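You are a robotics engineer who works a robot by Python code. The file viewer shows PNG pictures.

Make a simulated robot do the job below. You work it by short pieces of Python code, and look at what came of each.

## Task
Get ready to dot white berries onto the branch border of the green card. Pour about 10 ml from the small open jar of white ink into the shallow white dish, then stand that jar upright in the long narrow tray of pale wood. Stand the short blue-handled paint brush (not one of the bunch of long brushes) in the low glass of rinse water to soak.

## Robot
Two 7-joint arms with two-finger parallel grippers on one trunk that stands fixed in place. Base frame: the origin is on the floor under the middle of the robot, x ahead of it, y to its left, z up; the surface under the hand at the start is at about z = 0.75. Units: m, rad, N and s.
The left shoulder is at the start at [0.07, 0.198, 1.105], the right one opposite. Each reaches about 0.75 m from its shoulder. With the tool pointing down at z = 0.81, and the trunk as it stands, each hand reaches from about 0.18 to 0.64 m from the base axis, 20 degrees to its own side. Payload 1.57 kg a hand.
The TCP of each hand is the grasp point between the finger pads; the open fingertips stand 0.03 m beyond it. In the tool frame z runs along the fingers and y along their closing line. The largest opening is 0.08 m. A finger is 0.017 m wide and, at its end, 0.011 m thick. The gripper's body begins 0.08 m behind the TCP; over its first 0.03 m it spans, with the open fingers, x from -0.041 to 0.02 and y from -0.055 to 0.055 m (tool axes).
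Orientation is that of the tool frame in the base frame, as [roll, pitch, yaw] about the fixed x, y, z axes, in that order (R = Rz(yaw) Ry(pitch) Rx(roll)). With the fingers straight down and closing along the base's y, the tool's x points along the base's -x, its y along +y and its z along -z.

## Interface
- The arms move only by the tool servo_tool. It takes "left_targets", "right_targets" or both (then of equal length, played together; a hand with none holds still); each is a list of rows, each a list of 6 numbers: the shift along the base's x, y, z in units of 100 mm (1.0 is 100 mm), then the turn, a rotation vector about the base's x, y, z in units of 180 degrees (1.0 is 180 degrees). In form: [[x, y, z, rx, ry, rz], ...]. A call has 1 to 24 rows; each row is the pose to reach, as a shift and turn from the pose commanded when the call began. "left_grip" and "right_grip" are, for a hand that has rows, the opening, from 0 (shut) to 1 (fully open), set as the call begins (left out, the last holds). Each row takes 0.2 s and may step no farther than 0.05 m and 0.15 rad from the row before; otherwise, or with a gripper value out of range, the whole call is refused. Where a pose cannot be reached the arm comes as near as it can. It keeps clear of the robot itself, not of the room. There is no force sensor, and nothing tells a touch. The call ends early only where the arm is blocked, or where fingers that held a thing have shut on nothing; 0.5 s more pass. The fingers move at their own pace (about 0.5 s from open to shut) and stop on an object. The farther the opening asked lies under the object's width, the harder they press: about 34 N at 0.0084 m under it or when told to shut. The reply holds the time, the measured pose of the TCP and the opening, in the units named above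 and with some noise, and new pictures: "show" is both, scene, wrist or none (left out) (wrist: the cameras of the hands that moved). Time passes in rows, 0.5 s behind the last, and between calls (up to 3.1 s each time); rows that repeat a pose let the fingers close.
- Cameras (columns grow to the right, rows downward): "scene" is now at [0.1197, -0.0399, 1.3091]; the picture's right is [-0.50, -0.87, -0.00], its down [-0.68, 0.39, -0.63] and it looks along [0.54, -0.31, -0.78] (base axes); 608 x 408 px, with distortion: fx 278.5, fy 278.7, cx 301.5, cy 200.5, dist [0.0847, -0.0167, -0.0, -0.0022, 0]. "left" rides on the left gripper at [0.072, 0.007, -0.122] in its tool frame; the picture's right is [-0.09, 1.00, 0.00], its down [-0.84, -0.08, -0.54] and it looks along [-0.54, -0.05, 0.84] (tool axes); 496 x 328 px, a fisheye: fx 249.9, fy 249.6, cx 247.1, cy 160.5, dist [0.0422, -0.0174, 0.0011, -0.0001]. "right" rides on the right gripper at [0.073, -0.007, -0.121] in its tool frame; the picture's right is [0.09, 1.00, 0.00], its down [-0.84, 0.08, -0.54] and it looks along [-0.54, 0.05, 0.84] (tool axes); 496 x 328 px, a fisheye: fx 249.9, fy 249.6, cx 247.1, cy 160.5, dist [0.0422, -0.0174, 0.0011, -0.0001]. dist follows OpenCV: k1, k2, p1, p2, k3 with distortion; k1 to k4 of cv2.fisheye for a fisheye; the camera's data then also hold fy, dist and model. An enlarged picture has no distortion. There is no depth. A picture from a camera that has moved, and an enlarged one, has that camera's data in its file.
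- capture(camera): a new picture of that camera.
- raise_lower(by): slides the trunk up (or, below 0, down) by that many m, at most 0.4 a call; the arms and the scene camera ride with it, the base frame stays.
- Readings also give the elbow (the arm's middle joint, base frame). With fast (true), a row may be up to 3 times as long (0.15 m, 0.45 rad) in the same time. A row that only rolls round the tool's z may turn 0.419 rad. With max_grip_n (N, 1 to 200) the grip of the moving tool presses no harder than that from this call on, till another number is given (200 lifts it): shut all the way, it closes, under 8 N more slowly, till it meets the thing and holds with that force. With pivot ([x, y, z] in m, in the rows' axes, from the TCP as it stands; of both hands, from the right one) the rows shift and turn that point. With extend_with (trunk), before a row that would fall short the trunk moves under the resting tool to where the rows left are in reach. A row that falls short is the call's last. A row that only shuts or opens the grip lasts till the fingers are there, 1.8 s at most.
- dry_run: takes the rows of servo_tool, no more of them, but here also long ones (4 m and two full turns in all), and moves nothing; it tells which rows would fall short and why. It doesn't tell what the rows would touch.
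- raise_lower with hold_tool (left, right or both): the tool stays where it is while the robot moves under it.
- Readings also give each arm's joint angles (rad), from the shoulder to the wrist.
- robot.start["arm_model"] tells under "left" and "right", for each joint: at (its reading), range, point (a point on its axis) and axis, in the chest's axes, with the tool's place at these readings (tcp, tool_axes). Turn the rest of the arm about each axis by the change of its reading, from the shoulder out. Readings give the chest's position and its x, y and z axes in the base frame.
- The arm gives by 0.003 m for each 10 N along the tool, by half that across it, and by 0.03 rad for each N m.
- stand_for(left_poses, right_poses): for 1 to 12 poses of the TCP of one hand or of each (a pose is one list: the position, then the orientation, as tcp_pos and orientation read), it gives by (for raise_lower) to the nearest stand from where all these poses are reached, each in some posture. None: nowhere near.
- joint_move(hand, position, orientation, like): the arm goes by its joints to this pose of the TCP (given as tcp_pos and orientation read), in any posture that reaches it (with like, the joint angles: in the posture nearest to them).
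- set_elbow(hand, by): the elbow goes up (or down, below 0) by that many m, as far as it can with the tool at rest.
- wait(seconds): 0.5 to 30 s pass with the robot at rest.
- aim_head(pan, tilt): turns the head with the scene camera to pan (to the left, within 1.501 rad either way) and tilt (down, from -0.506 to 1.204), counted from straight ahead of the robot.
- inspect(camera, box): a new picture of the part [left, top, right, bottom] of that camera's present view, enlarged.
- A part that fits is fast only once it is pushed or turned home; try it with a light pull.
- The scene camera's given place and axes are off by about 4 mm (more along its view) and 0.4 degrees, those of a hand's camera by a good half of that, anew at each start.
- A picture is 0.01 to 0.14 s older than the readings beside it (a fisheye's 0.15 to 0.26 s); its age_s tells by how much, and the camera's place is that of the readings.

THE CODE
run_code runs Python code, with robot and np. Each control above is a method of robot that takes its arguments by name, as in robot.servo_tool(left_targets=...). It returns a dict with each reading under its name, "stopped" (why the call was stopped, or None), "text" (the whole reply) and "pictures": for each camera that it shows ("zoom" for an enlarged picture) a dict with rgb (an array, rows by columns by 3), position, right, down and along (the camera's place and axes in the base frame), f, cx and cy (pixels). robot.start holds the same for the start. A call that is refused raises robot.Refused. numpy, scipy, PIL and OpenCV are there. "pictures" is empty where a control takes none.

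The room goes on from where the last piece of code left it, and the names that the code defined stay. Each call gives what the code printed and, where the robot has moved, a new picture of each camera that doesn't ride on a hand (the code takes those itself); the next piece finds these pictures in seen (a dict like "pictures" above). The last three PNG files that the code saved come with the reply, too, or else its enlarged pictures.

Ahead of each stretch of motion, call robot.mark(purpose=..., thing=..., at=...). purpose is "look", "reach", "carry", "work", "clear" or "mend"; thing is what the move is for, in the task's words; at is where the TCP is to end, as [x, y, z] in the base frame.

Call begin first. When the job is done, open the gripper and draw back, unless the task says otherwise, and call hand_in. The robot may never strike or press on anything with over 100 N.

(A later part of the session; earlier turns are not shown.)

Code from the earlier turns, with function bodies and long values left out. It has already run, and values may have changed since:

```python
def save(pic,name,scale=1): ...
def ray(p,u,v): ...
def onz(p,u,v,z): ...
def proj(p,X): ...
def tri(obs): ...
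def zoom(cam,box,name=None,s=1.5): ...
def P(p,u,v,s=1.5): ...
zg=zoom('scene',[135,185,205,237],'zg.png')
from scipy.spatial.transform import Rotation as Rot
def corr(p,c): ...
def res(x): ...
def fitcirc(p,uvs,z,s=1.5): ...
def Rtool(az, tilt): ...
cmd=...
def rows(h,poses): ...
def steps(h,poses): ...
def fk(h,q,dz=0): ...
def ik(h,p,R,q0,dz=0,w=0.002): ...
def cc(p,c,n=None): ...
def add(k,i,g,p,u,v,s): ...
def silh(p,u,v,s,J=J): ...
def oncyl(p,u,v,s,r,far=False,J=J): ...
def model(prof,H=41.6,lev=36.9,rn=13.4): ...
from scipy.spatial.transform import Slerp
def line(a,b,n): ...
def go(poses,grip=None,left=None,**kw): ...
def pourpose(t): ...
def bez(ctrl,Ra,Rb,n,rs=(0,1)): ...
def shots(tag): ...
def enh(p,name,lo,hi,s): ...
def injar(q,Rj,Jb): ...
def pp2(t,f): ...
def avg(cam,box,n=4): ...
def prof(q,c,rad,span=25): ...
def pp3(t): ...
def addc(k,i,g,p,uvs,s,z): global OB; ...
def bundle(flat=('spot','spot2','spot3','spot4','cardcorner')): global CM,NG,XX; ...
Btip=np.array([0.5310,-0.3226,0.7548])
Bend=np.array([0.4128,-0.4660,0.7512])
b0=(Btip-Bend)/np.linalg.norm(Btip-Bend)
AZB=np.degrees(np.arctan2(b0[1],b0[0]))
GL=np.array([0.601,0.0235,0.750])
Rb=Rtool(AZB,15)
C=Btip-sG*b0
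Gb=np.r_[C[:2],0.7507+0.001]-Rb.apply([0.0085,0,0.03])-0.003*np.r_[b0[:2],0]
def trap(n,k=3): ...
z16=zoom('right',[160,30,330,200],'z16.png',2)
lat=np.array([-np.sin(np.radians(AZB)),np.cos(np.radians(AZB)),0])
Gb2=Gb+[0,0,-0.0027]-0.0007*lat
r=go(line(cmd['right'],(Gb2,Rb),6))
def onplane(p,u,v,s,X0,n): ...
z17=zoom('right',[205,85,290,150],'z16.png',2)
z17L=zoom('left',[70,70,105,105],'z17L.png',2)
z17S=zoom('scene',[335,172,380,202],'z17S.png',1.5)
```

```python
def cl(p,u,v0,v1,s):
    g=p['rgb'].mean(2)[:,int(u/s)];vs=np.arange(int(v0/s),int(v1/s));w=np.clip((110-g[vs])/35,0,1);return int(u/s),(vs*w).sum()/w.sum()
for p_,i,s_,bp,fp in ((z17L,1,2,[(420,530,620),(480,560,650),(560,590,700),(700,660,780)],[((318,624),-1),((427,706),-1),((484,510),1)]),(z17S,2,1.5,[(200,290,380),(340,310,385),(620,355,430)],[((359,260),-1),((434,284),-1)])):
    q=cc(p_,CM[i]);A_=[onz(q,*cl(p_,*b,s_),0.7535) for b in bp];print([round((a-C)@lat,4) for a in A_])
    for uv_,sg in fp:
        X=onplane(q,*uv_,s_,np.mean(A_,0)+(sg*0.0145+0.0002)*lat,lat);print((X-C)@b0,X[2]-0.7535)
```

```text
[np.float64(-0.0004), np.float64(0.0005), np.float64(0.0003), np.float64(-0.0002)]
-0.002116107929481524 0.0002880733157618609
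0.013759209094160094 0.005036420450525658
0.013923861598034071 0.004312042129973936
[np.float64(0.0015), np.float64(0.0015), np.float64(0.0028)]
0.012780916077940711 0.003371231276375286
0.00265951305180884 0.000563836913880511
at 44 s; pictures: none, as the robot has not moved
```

```python
Gb3=Gb2+[0,0,-0.002]
r=go([(Gb3,Rb)]);print(r['chest position'],r['left_tcp_pos'])
ez=r['right_tcp_pos'][2]-Gb3[2]
if ez>0.002: Gb3=Gb3+[0,0,ez-0.0015]
r=go([(Gb3,Rb)],grip=0.0,max_grip_n=18);print(r['chest position'],r['left_tcp_pos'])
z18=zoom('right',[160,30,330,215],'z16.png',2)
z18L=zoom('left',[70,70,105,105],'z17L.png',2)
z18S=zoom('scene',[335,172,380,202],'z17S.png',1.5)
```

```text
t 44.5 stopped None tcp [0.4615, -0.408, 0.7814] err [0.0003 0.0003 0.0032] [-0.0031  0.0006 -0.0042] grip 0.027 [0.606, 1.314, -0.799, 1.628, 1.508, -1.197, -0.677]
[0.0014, -0.0009, 1.1047] [0.4491, -0.0358, 1.1062]
t 45.7 stopped None tcp [0.4618, -0.4076, 0.7814] err [0.0006 0.0007 0.0015] [-0.0012  0.003  -0.0034] grip 0.0043 [0.607, 1.309, -0.799, 1.623, 1.508, -1.204, -0.679]
[0.0025, -0.001, 1.1042] [0.449, -0.0358, 1.1061]
at 46 s; pictures: scene, z16.png, z17L.png, z17S.png
```

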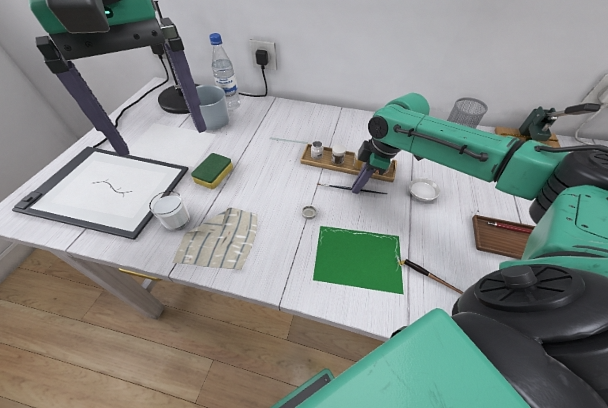

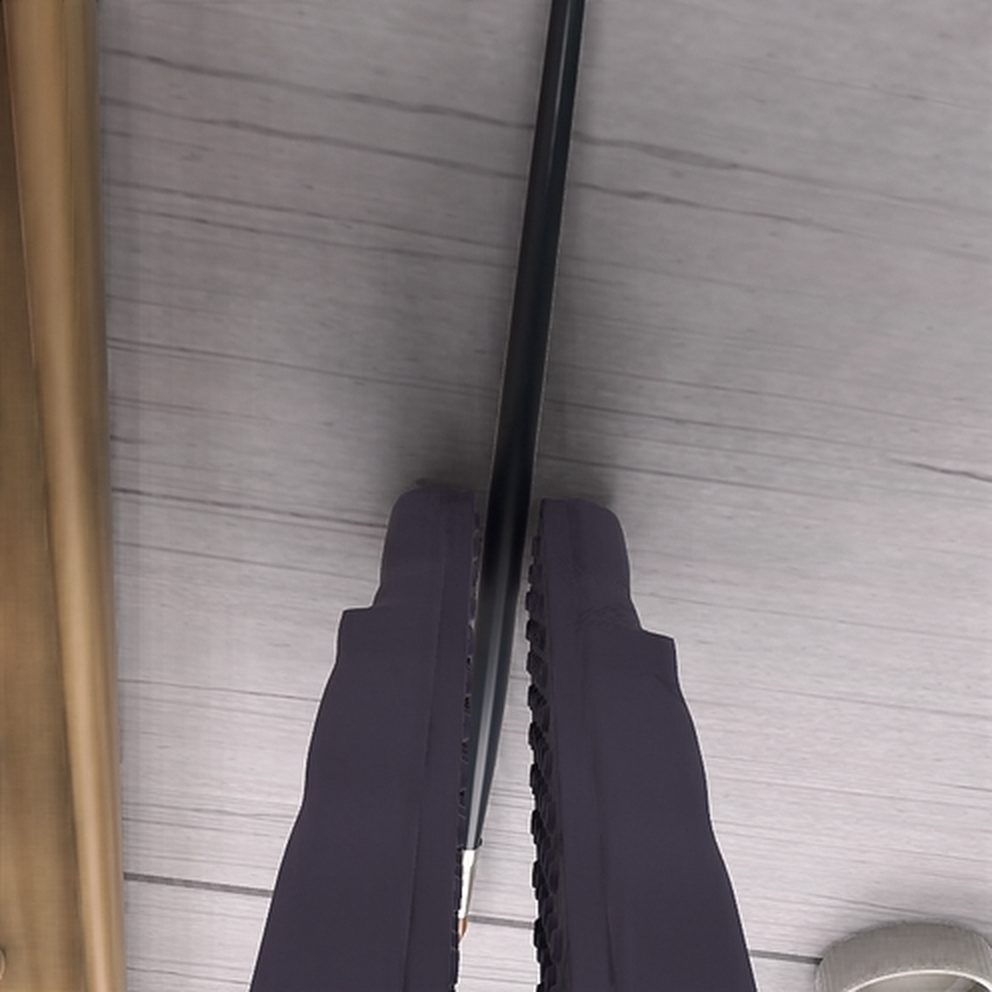

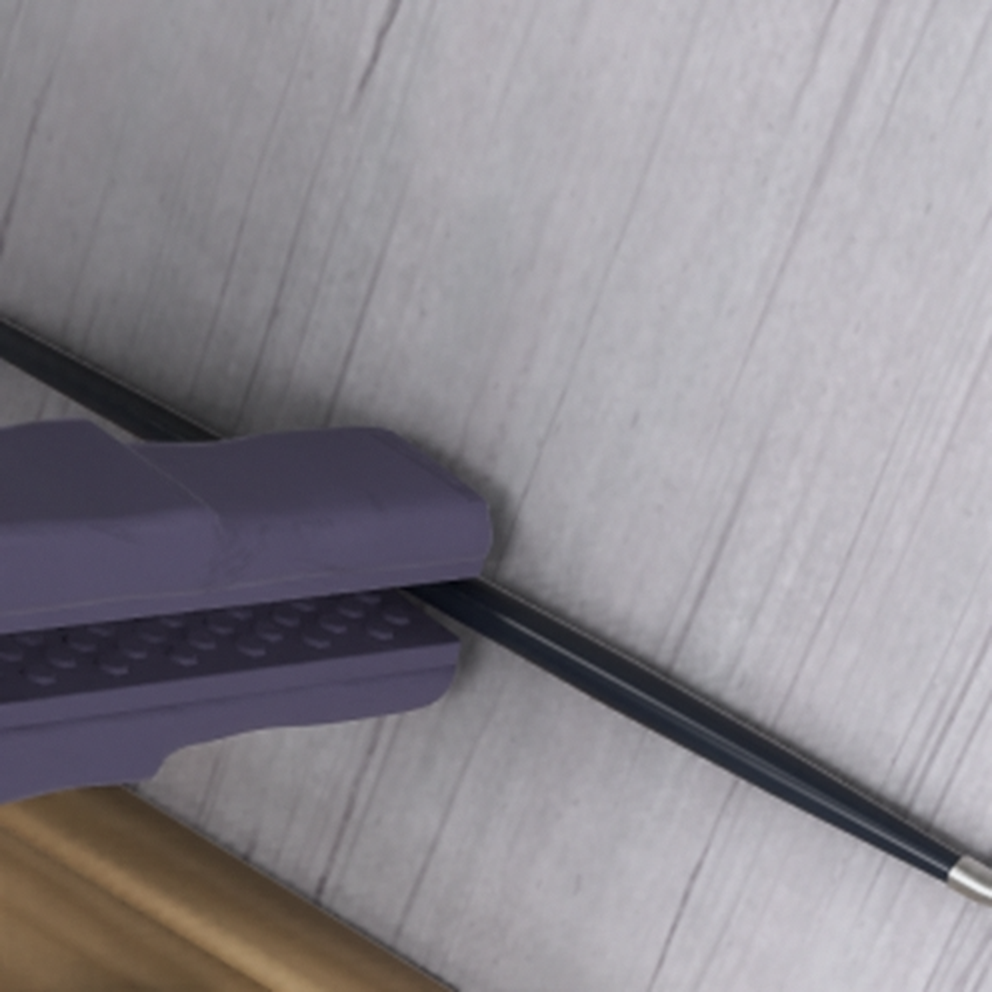

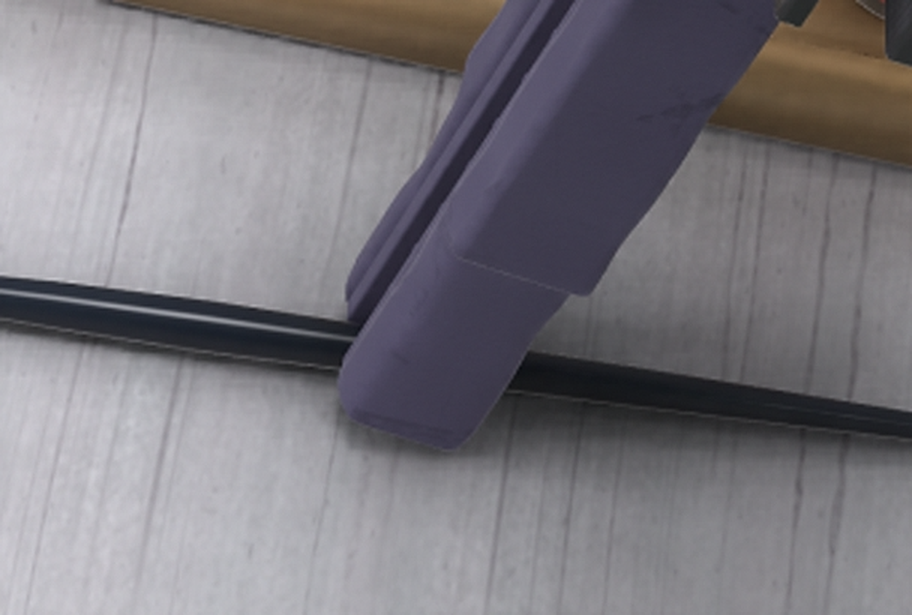

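```python
tp=np.array(r['right_tcp_pos'])
tipt=Rb.inv().apply(Btip-tp);endt=Rb.inv().apply(Bend-tp);print(tipt,endt)
def final(A=85,ro=-48,th=33,rad=0.020,h=0.011):
    bt=(tipt-endt)/np.linalg.norm(tipt-endt);el=np.degrees(np.arcsin(Rb.apply(bt)[2]))
    a=np.radians(A);t=np.radians(th);bb=np.array([np.sin(t)*np.cos(a),np.sin(t)*np.sin(a),-np.cos(t)])
    R=Rot.from_rotvec(bb*np.radians(ro))*Rtool(A,15-(90-th)-el)
    tip=GL+[rad*np.cos(a),rad*np.sin(a),h];return tip-R.apply(tipt),R,bb
F,RF,bb=final();print(F,RF.as_matrix(),bb)
robot.mark(purpose='carry',thing='short blue-handled paint brush, into the low glass of rinse water',at=[float(a) for a in F])
Lf=Gb3+[0.002,0.008,0.045]
r=go(bez([Gb3,Gb3+[0,0,0.03],Lf],Rb,Rb,5))
z19=zoom('right',[160,30,330,215],'z16.png',2)
z19L=zoom('left',[35,55,125,135],'z17L.png',2)
z19S=zoom('scene',[310,150,400,210],'z17S.png',1.5)
```

```text
[-0.099   0.0007  0.0541] [0.0814 0.0007 0.0094]
[0.5782 0.0025 0.8632] [[ 0.1199 -0.7209  0.6826]
 [-0.6765 -0.5626 -0.4753]
 [ 0.7267 -0.4047 -0.5551]] [ 0.0475  0.5426 -0.8387]
t 47.0 stopped None tcp [0.4626, -0.4001, 0.826] err [-0.0006  0.0002  0.0011] [ 0.0002  0.0031 -0.0042] grip 0.0043 [0.66, 1.356, -0.752, 1.707, 1.541, -1.3, -0.621]
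at 47 s; pictures: scene, z16.png, z17L.png, z17S.png
```

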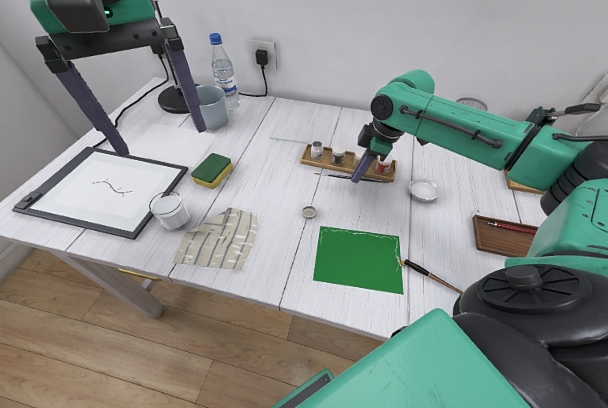

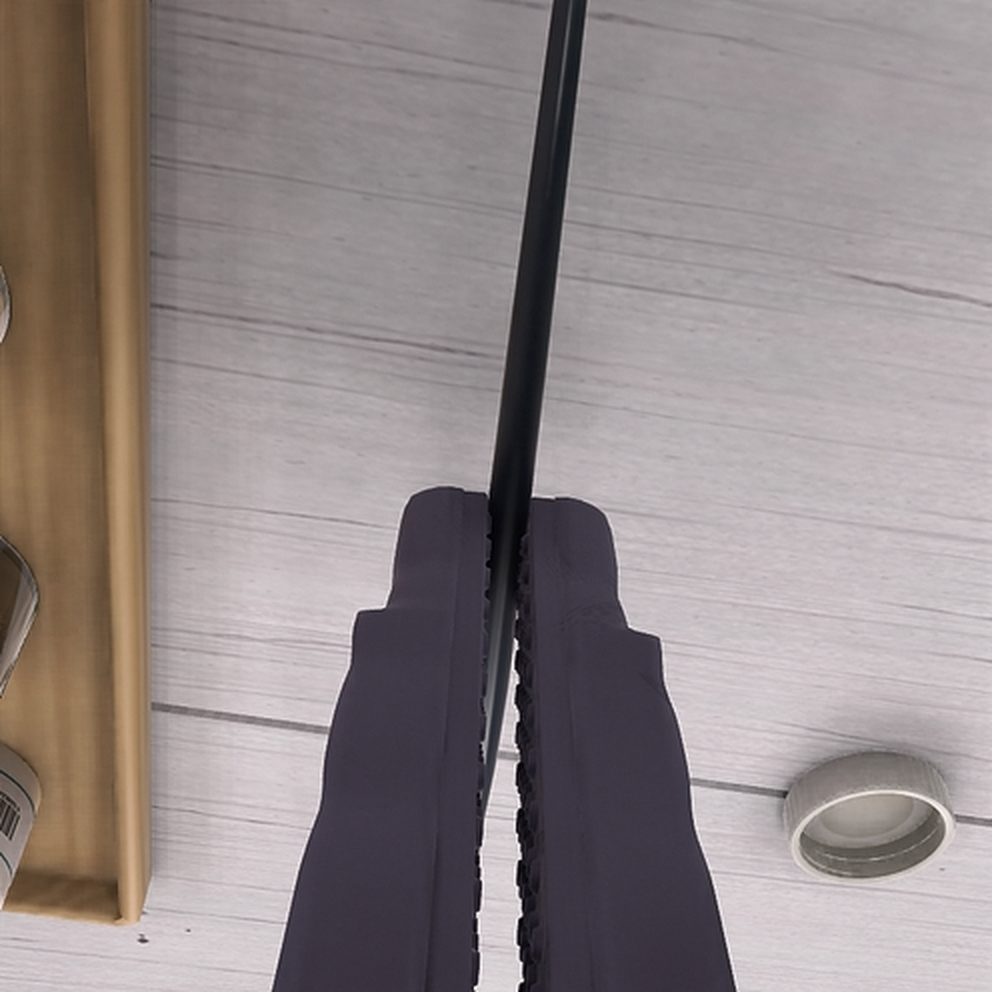

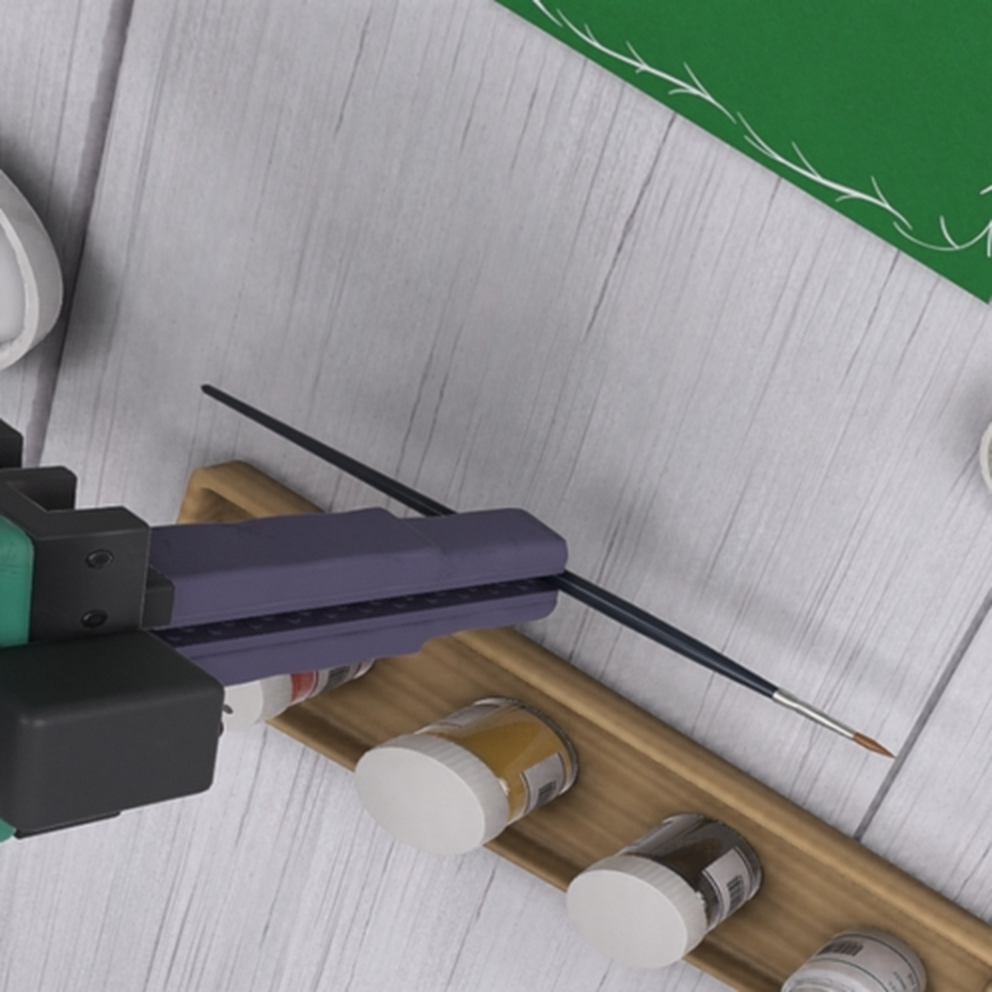

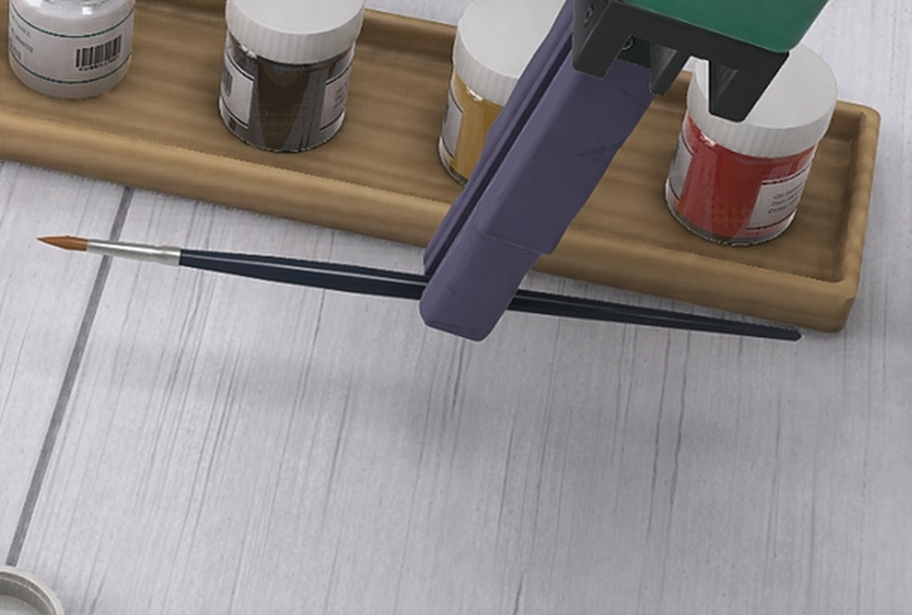

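```python
F,RF,bb=final(th=35)
av=np.array([np.cos(np.radians(85)),np.sin(np.radians(85)),0])
Ftop=F-0.022*av+[0,0,0.075]
n=19
path=bez([Lf,Lf+[0.0,0.04,0.07],Ftop+[-0.04,-0.14,0.04],Ftop],Rb,RF,n,(0.0,1.0))
print(steps('right',path).max(1))
lp0,lR=cmd['left']
lpath=line((lp0,lR),(np.array([0.42,0.29,1.10]),lR),13);lpath+= [lpath[-1]]*(n-13)
print(steps('left',lpath).max(1))
print(np.array([np.r_[p+R.apply(tipt),p-R.apply([0,0,0.21]),l[0]] for (p,R),l in zip(path,lpath)]).round(3))
print(robot.dry_run(right_targets=rows('right',path+[(F,RF),(F-RF.apply([0,0,0.08]),RF)]),left_targets=rows('left',lpath+[lpath[-1]]*2))['text'])
```

```text
[0.0354 0.1278]
[0.0395 0.    ]
[[ 0.532 -0.314  0.8    0.428 -0.439  1.03   0.45  -0.031  1.106]
 [ 0.531 -0.308  0.806  0.428 -0.43   1.038  0.449 -0.017  1.105]
 [ 0.53  -0.298  0.814  0.428 -0.414  1.05   0.447  0.005  1.105]
 [ 0.53  -0.283  0.824  0.428 -0.391  1.063  0.444  0.034  1.104]
 [ 0.531 -0.264  0.833  0.43  -0.36   1.078  0.441  0.069  1.104]
 [ 0.534 -0.241  0.842  0.431 -0.324  1.091  0.437  0.107  1.103]
 [ 0.537 -0.215  0.85   0.433 -0.284  1.102  0.433  0.147  1.102]
 [ 0.542 -0.187  0.856  0.434 -0.24   1.111  0.43   0.185  1.102]
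 [ 0.548 -0.158  0.86   0.435 -0.195  1.116  0.427  0.22   1.101]
 [ 0.554 -0.129  0.863  0.436 -0.15   1.118  0.424  0.249  1.101]
 [ 0.561 -0.101  0.863  0.436 -0.106  1.116  0.422  0.271  1.1  ]
 [ 0.569 -0.075  0.862  0.436 -0.066  1.11   0.42   0.285  1.1  ]
 [ 0.576 -0.051  0.859  0.435 -0.03   1.102  0.42   0.29   1.1  ]
 [ 0.583 -0.029  0.855  0.435  0.002  1.092  0.42   0.29   1.1  ]
 [ 0.589 -0.011  0.85   0.434  0.027  1.082  0.42   0.29   1.1  ]
 [ 0.594  0.003  0.844  0.433  0.047  1.072  0.42   0.29   1.1  ]
 [ 0.598  0.013  0.84   0.433  0.062  1.064  0.42   0.29   1.1  ]
 [ 0.6    0.019  0.837  0.432  0.07   1.058  0.42   0.29   1.1  ]
 [ 0.601  0.022  0.836  0.432  0.073  1.056  0.42   0.29   1.1  ]]
every row is in reach
at 47 s; pictures: scene
```

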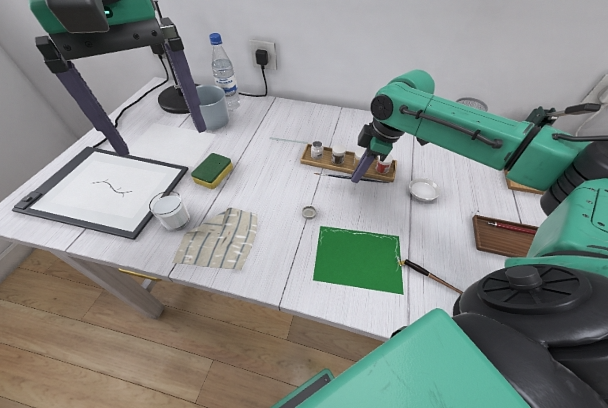

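```python
r=go(path,left=lpath);print(r['text'])
R20=robot.capture(camera='right')['pictures']['right'];save(R20,'R20.png',2)
L20=robot.capture(camera='left')['pictures']['left'];save(L20,'L20.png',2)
z20S=zoom('scene',[100,150,220,240],'z20S.png',1.5)
```

```text
t 52.0 stopped None tcp [0.5744, -0.0224, 0.9361] err [-0.0016  0.0005 -0.0005] [0.0012 0.0032 0.0036] grip 0.0043 [1.339, 0.113, -1.618, 1.484, 0.443, -1.838, -0.712]
t: 52.0
left_tcp_pos: [0.4179, 0.2907, 1.1003]
left_orientation: [3.141, -0.002, -3.14]
left_grip_width: 0.0796
left_joint angles: [2.211, 1.127, -1.621, 1.829, 1.995, -1.998, 0.791]
left_elbow: [0.1775, 0.4131, 1.181]
right_tcp_pos: [0.5744, -0.0224, 0.9361]
right_orientation: [-2.503, -0.778, -1.398]
right_grip_width: 0.0043
right_joint angles: [1.339, 0.113, -1.618, 1.484, 0.443, -1.838, -0.712]
right_elbow: [0.3141, -0.1979, 1.0455]
left joints allow a turn about the tool's z of: [3.665, -2.269]
right joints allow a turn about the tool's z of: [4.189, -2.618]
trunk travel left (down, up): [-0.679, 0.261]
chest position: [0.0022, 0.0004, 1.1057]
chest axes: [[1.0, 0.0, -0.0026], [0.0, 1.0, -0.001], [0.0026, 0.001, 1.0]]
head pan, tilt: [-0.518, 0.89]
at 52 s; pictures: scene, R20.png, L20.png, z20S.png
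```

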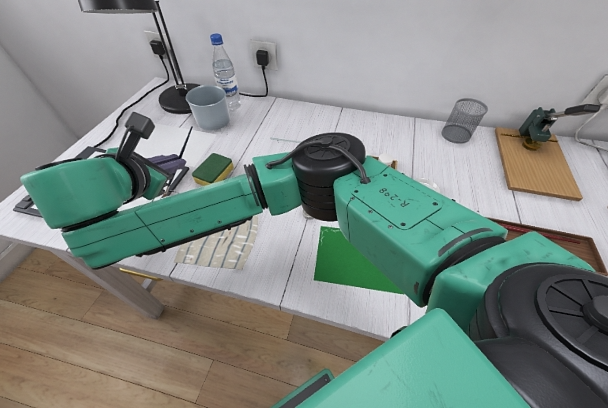

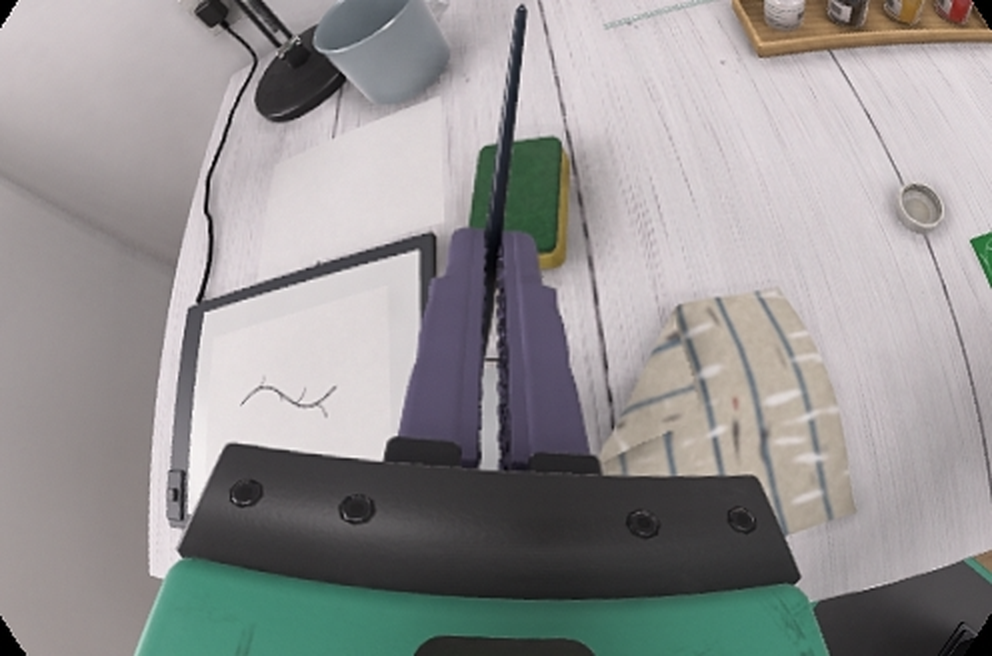

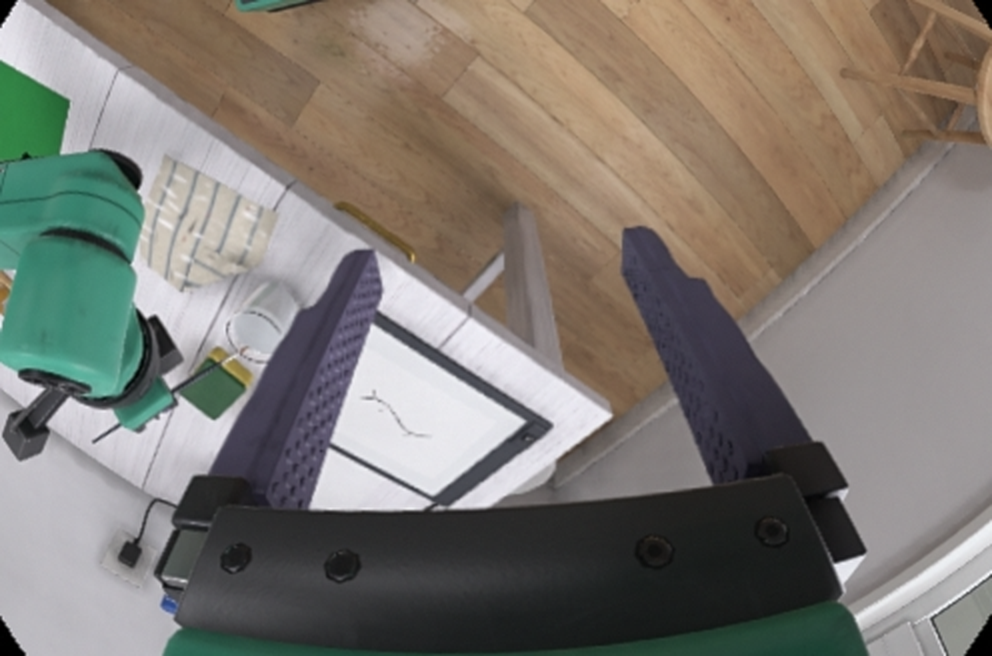

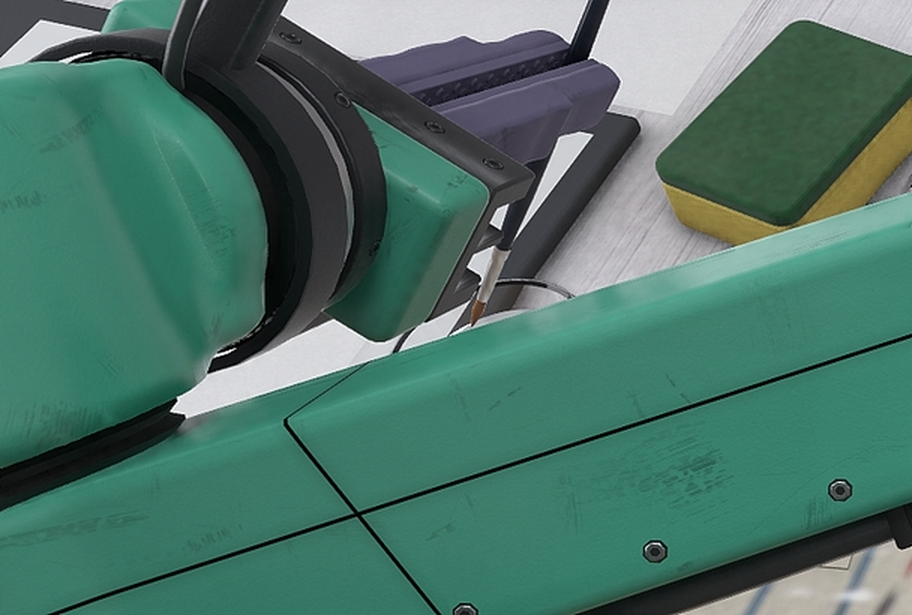

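```python
z20L=zoom('left',[95,135,157,197],'z20L.png',2)
z20S=zoom('scene',[135,165,205,217],'z20S.png',1.5)
z20R=zoom('right',[160,30,330,215],'z16.png',2)
```

```text
at 52 s; pictures: z20L.png, z20S.png, z16.png
```

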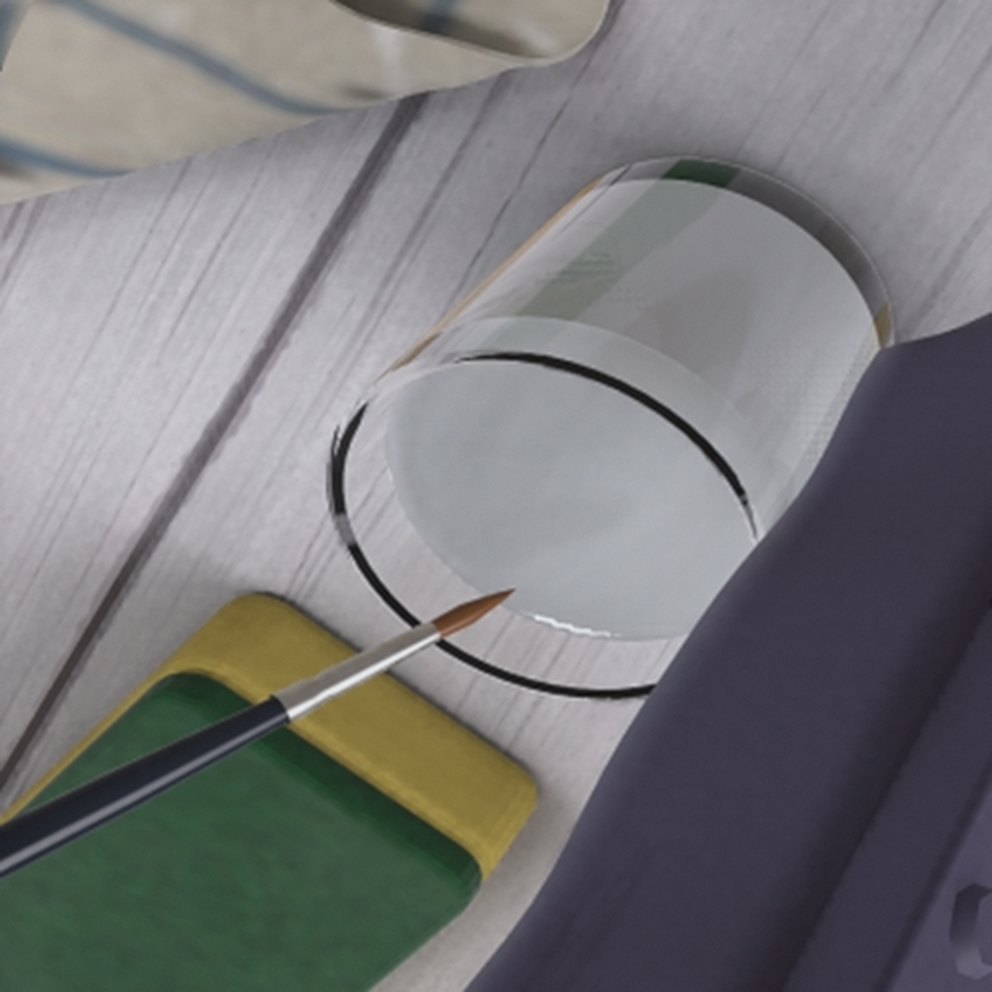

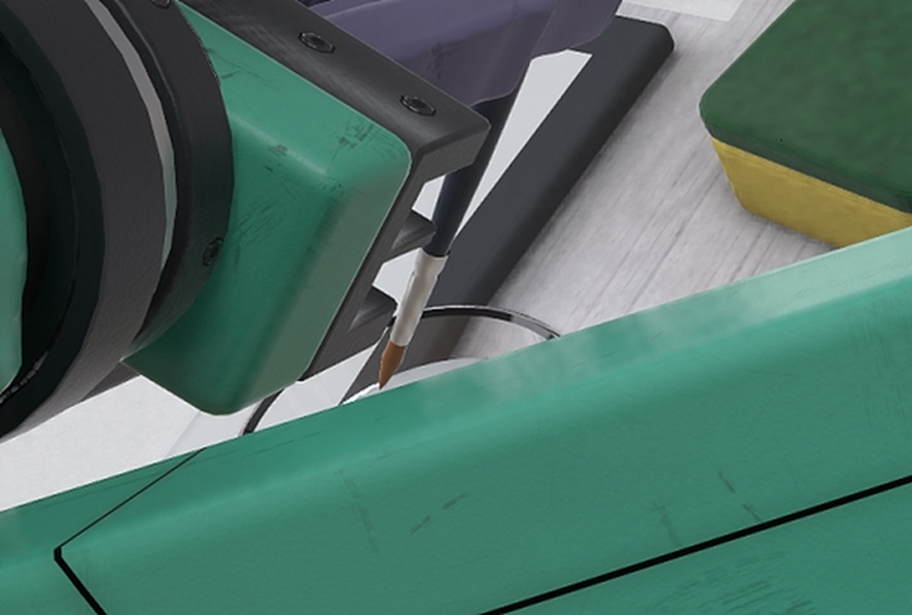

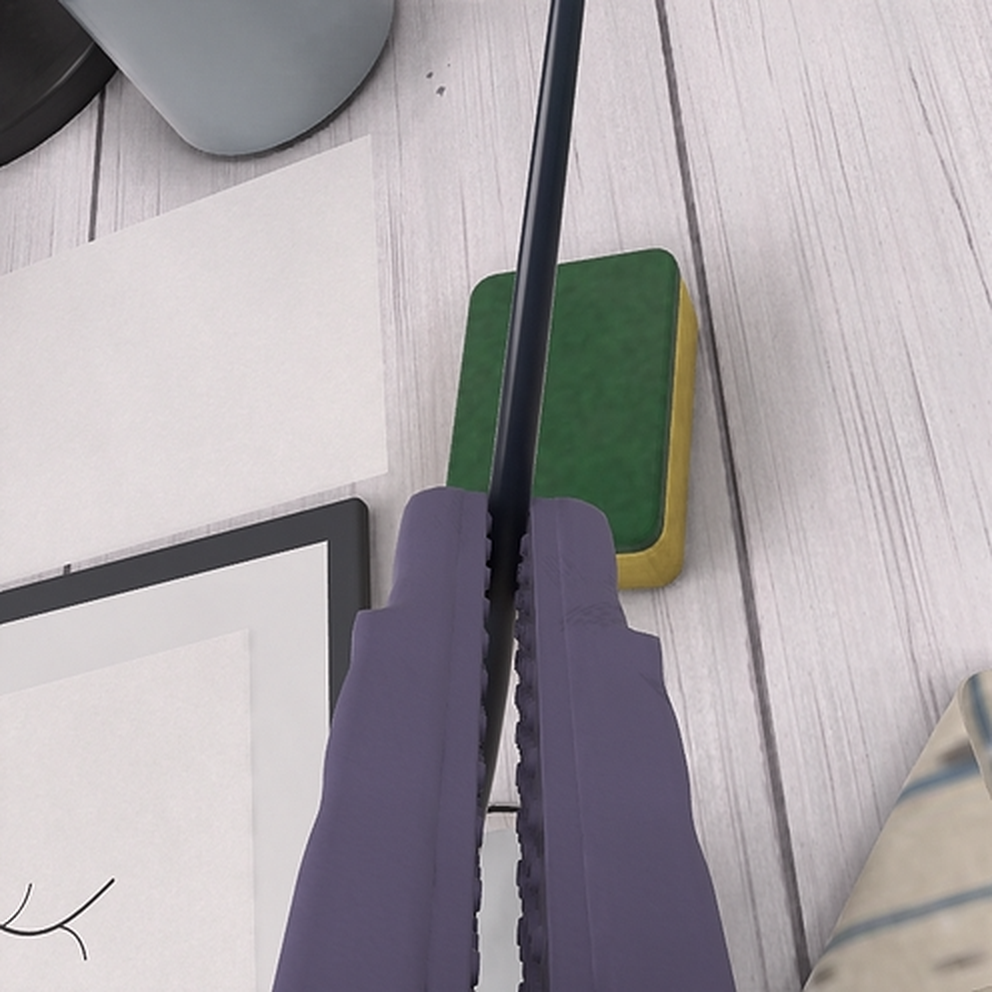

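```python
qL=cc(z20L,CM[1]);qS=cc(z20S,CM[2],NG['S0']);qG=cc(zg,CM[2],NG['S0'])
rimL=[(327,480),(365,400),(500,351),(660,400),(750,497),(600,699),(440,645),(370,585)]
rimS=[(216,250),(460,72),(583,165),(345,352),(315,116),(500,302)]
for z in (0.816,0.818,0.820): print(z,fitcirc(qL,rimL,z,2),fitcirc(qG,rimS,z))
tipm=tri([P(qL,516,589,2),P(qS,380,392)]);ferm=tri([P(qL,281,709,2),P(qS,433,254)]);print(tipm,ferm,(tipm[0]-ferm[0])/np.linalg.norm(tipm[0]-ferm[0]),bb)
tp=np.array(r['right_tcp_pos']);Rm=Rot.from_euler('xyz',r['right_orientation']);print(tp+Rm.apply(tipt))
for z in (0.748,0.754,0.756,0.758): print(z,fitcirc(qG,[(405,502),(470,517),(560,497),(630,448),(668,370)],z),fitcirc(qG,[(420,523),(490,539),(580,519),(650,462),(678,395)],z))
```

```text
0.816 (array([0.604 , 0.019 , 0.0331]), np.float64(0.0005239068934423316)) (array([0.6043, 0.0242, 0.0332]), np.float64(0.0005710860153485472))
0.818 (array([0.6028, 0.0204, 0.0329]), np.float64(0.0005213079316212579)) (array([0.6023, 0.0239, 0.0331]), np.float64(0.0005687502238598333))
0.82 (array([0.6015, 0.0218, 0.0328]), np.float64(0.0005187089700002603)) (array([0.6003, 0.0237, 0.0329]), np.float64(0.0005664144323928311))
(array([0.6002, 0.0239, 0.8357]), [np.float64(0.0009570878286144593), np.float64(0.0009570878286144066)]) (array([0.5975, 0.0043, 0.8655]), [np.float64(0.0012384300644210284), np.float64(0.0012384300644208614)]) [ 0.0743  0.5486 -0.8328] [ 0.05    0.5714 -0.8192]
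[0.5988 0.0222 0.8354]
0.748 (array([0.6116, 0.0249, 0.0306]), np.float64(6.564796639472667e-05)) (array([0.6032, 0.0239, 0.0293]), np.float64(0.0002378466702994582))
0.754 (array([0.6062, 0.0242, 0.0303]), np.float64(6.494079066035607e-05)) (array([0.598 , 0.0232, 0.0289]), np.float64(0.00023528452862403917))
0.756 (array([0.6045, 0.0239, 0.0302]), np.float64(6.470506541633031e-05)) (array([0.5962, 0.0229, 0.0288]), np.float64(0.00023443048139051154))
0.758 (array([0.6027, 0.0237, 0.03  ]), np.float64(6.44693401623507e-05)) (array([0.5945, 0.0227, 0.0287]), np.float64(0.00023357643417811977))
at 52 s; pictures: none, as the robot has not moved
```

```python
F2=Ftop+0.0185*av+[0,0,-0.073]
r=go(line(cmd['right'],(F2,RF),9))
z21L=zoom('left',[85,130,160,205],'z20L.png',2)
z21S=zoom('scene',[125,165,215,237],'z20S.png',1.5)
z21R=zoom('right',[160,60,330,245],'z16.png',2)
```

```text
t 54.2 stopped None tcp [0.5773, -0.0036, 0.8634] err [-0.0003  0.0009 -0.0002] [0.0012 0.0032 0.0036] grip 0.0043 [1.246, 0.009, -1.749, 1.286, 0.41, -1.703, -0.607]
at 54 s; pictures: scene, z20L.png, z20S.png, z16.png
```

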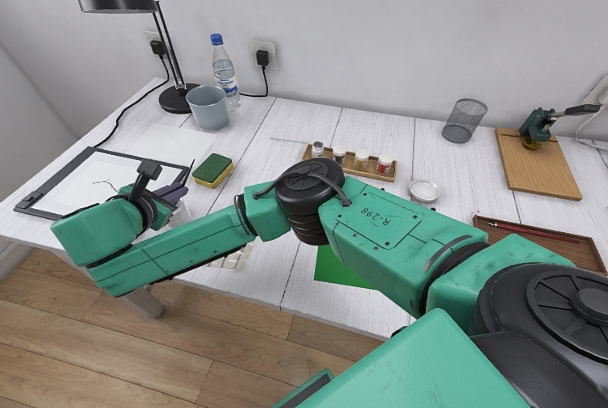

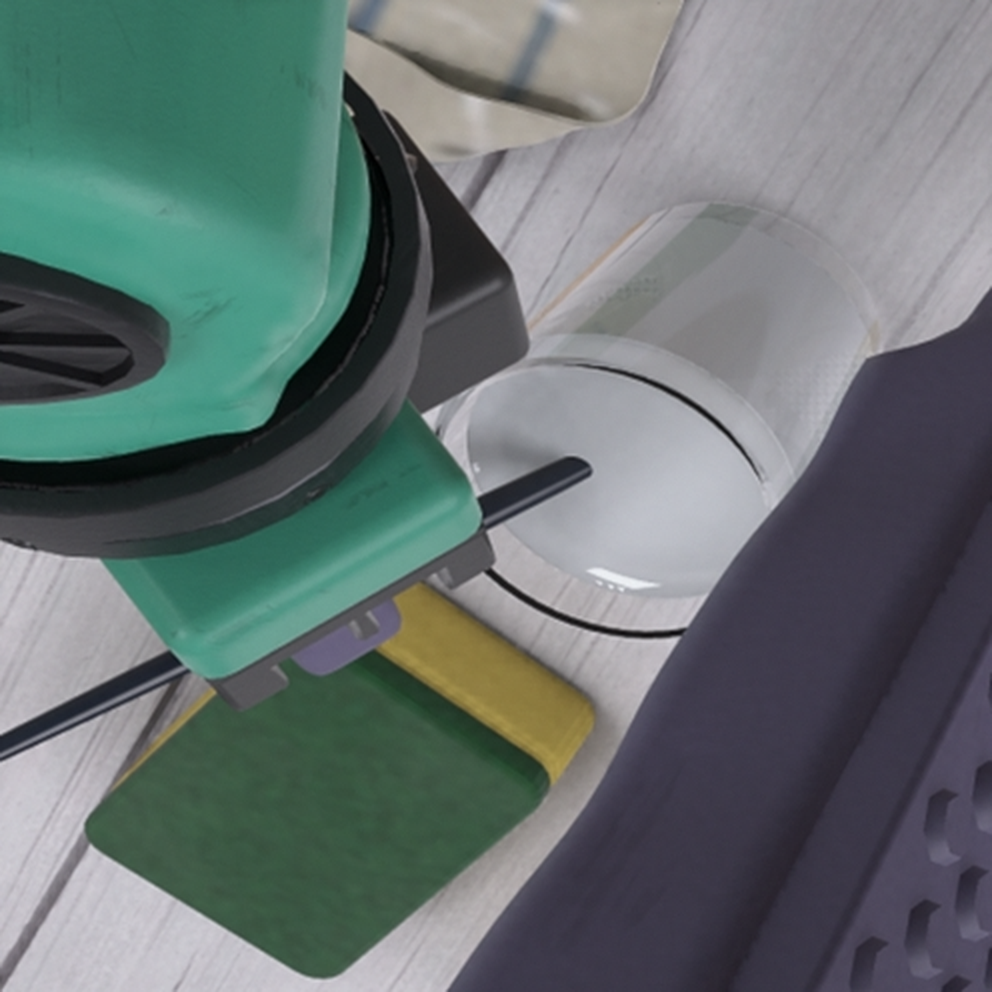

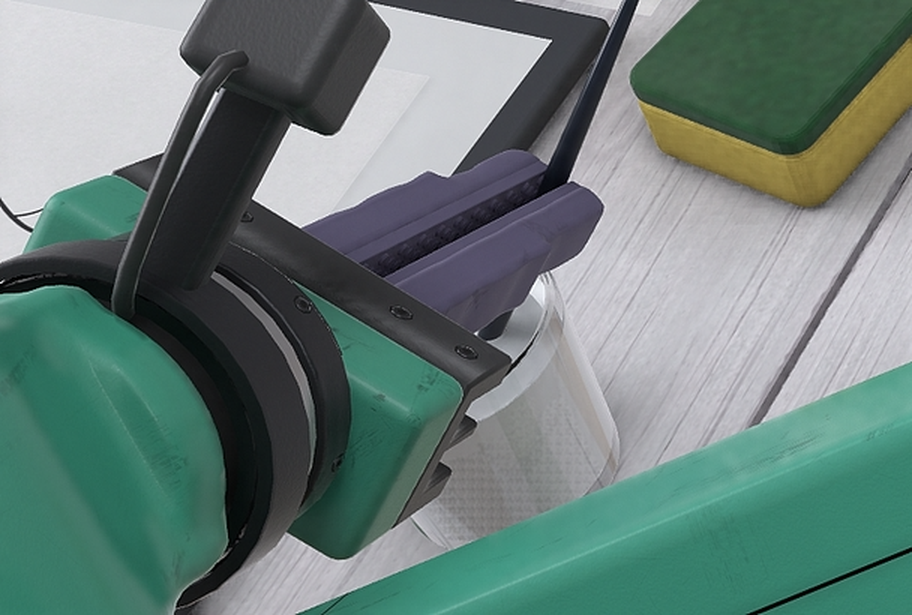

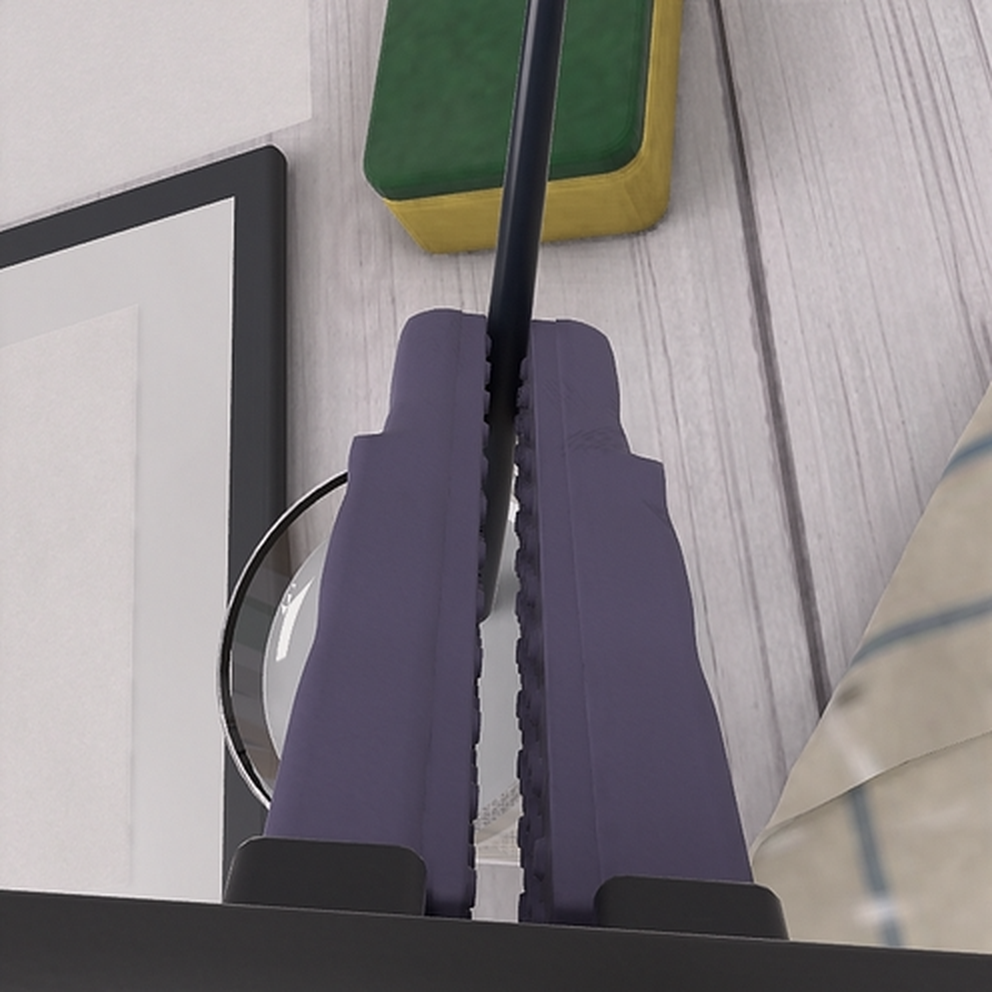

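```python
zF=RF.as_matrix()[:,2]
W=F2-0.075*zF+[-0.005,0,0.012]
robot.mark(purpose='clear',thing='short blue-handled paint brush, standing in the glass of rinse water',at=[float(a) for a in W])
r=go([(F2,RF)]*3+line((F2,RF),(W,RF),7),grip=0.42)
z22L=zoom('left',[75,130,160,215],'z20L.png',2)
z22S=zoom('scene',[125,155,235,237],'z20S.png',1.5)
R22=robot.capture(camera='right')['pictures']['right'];save(R22,'R22.png',2)
```

```text
t 56.9 stopped None tcp [0.5198, 0.0306, 0.9184] err [-0.0015  0.0009  0.0001] [0.0001 0.0037 0.0019] grip 0.0331 [1.276, -0.033, -1.656, 1.504, 0.433, -1.977, -0.593]
at 57 s; pictures: scene, z20L.png, z20S.png, R22.png
```

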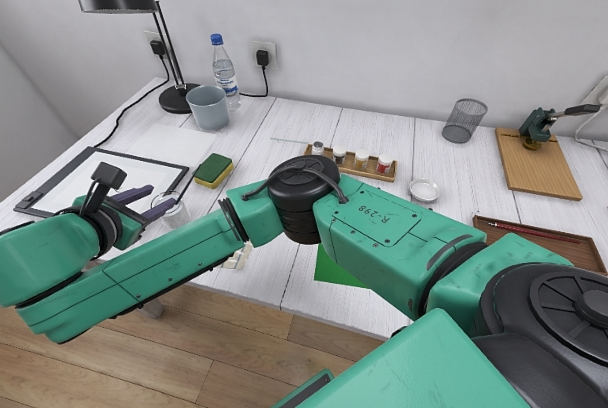

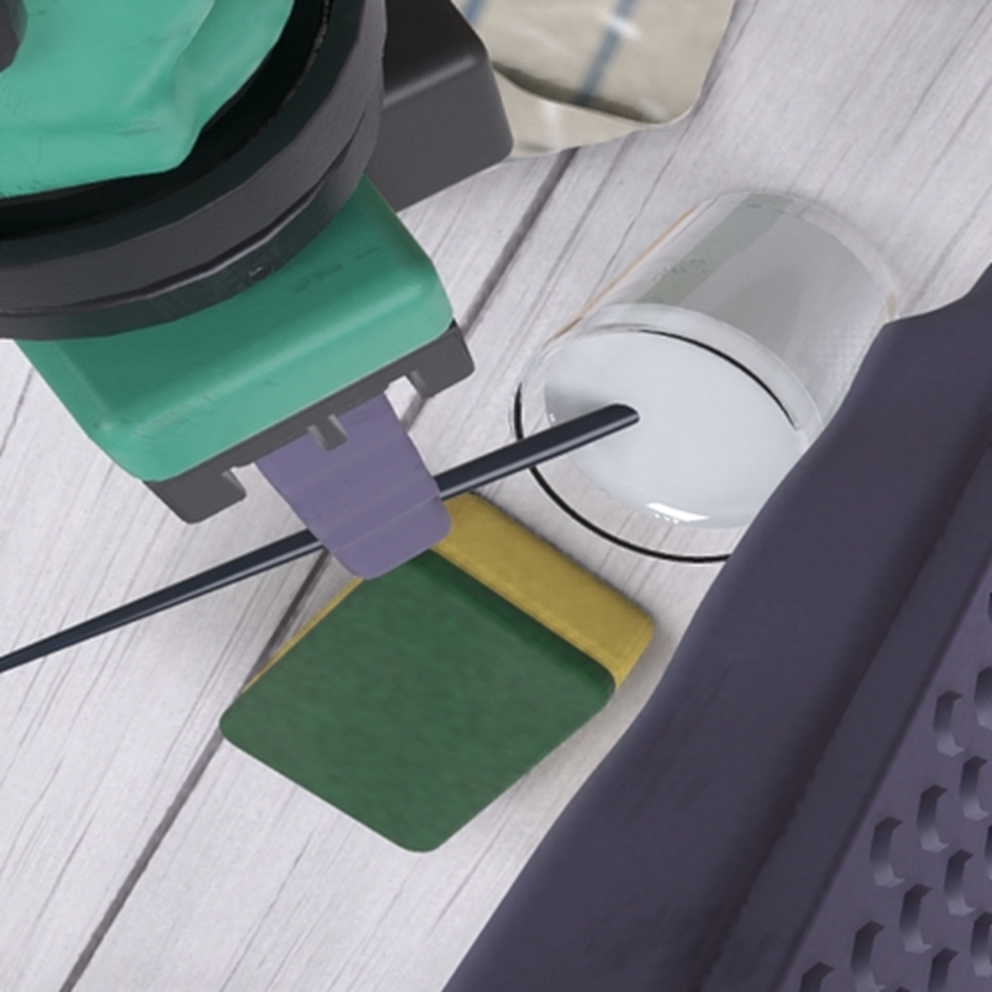

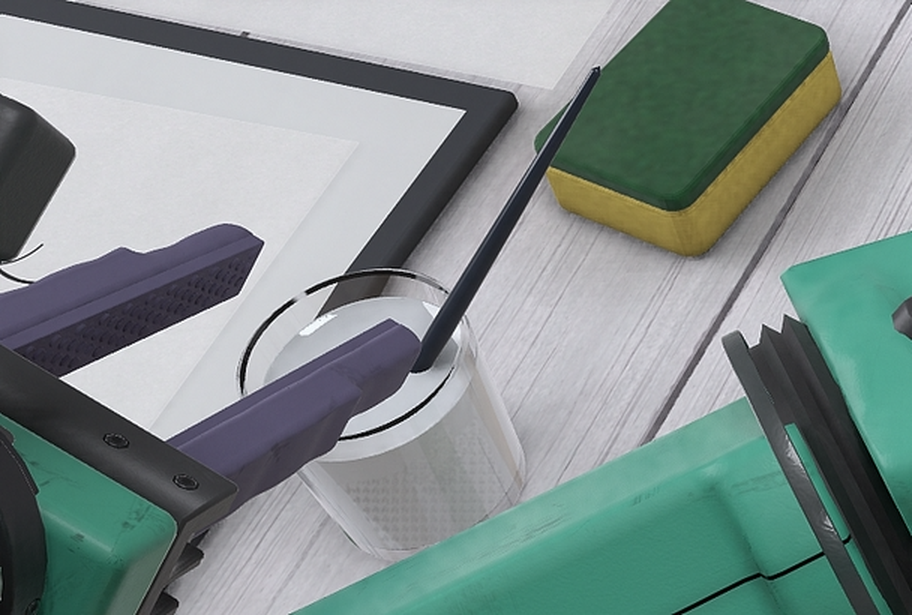

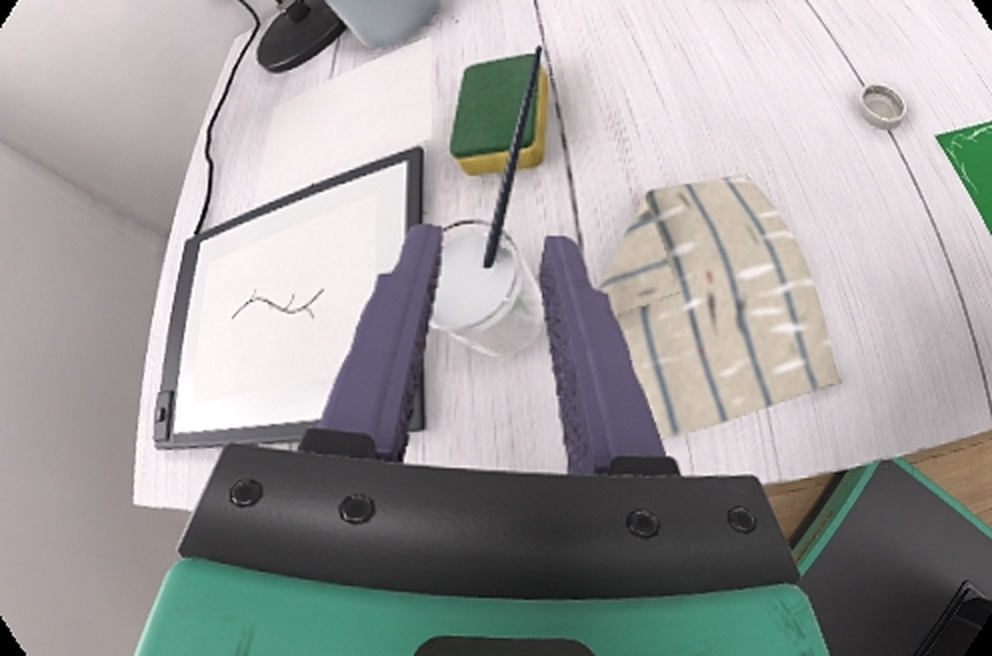

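```python
RW=Slerp([0,1],Rot.concatenate([RF,Rtool(40,15)]))(0.6);W2=np.array([0.44,-0.10,0.98])
path=bez([W,W+[-0.04,-0.01,0.04],W2],RF,RW,11);print(steps('right',path).max(1))
dr=robot.dry_run(right_targets=rows('right',path))['text'];print(dr)
if 'every row' in dr:
    robot.mark(purpose='clear',thing='hand clear of the brush and the glass',at=[float(a) for a in W2])
    r=go(path,grip=1.0)
zoom('scene',[285,125,455,225],'f1.png',1.5);zoom('scene',[398,170,452,206],'f2.png',1.5);zoom('left',[60,115,165,220],'f3.png',1.5)
```

```text
[0.0244 0.1419]
every row is in reach
t 59.3 stopped None tcp [0.4394, -0.0994, 0.9823] err [-0.0006  0.0006  0.0023] [0.0029 0.0001 0.0032] grip 0.0798 [1.791, 0.7, -1.578, 2.218, 1.445, -1.761, 0.293]
at 59 s; pictures: scene, f1.png, f2.png, f3.png
```

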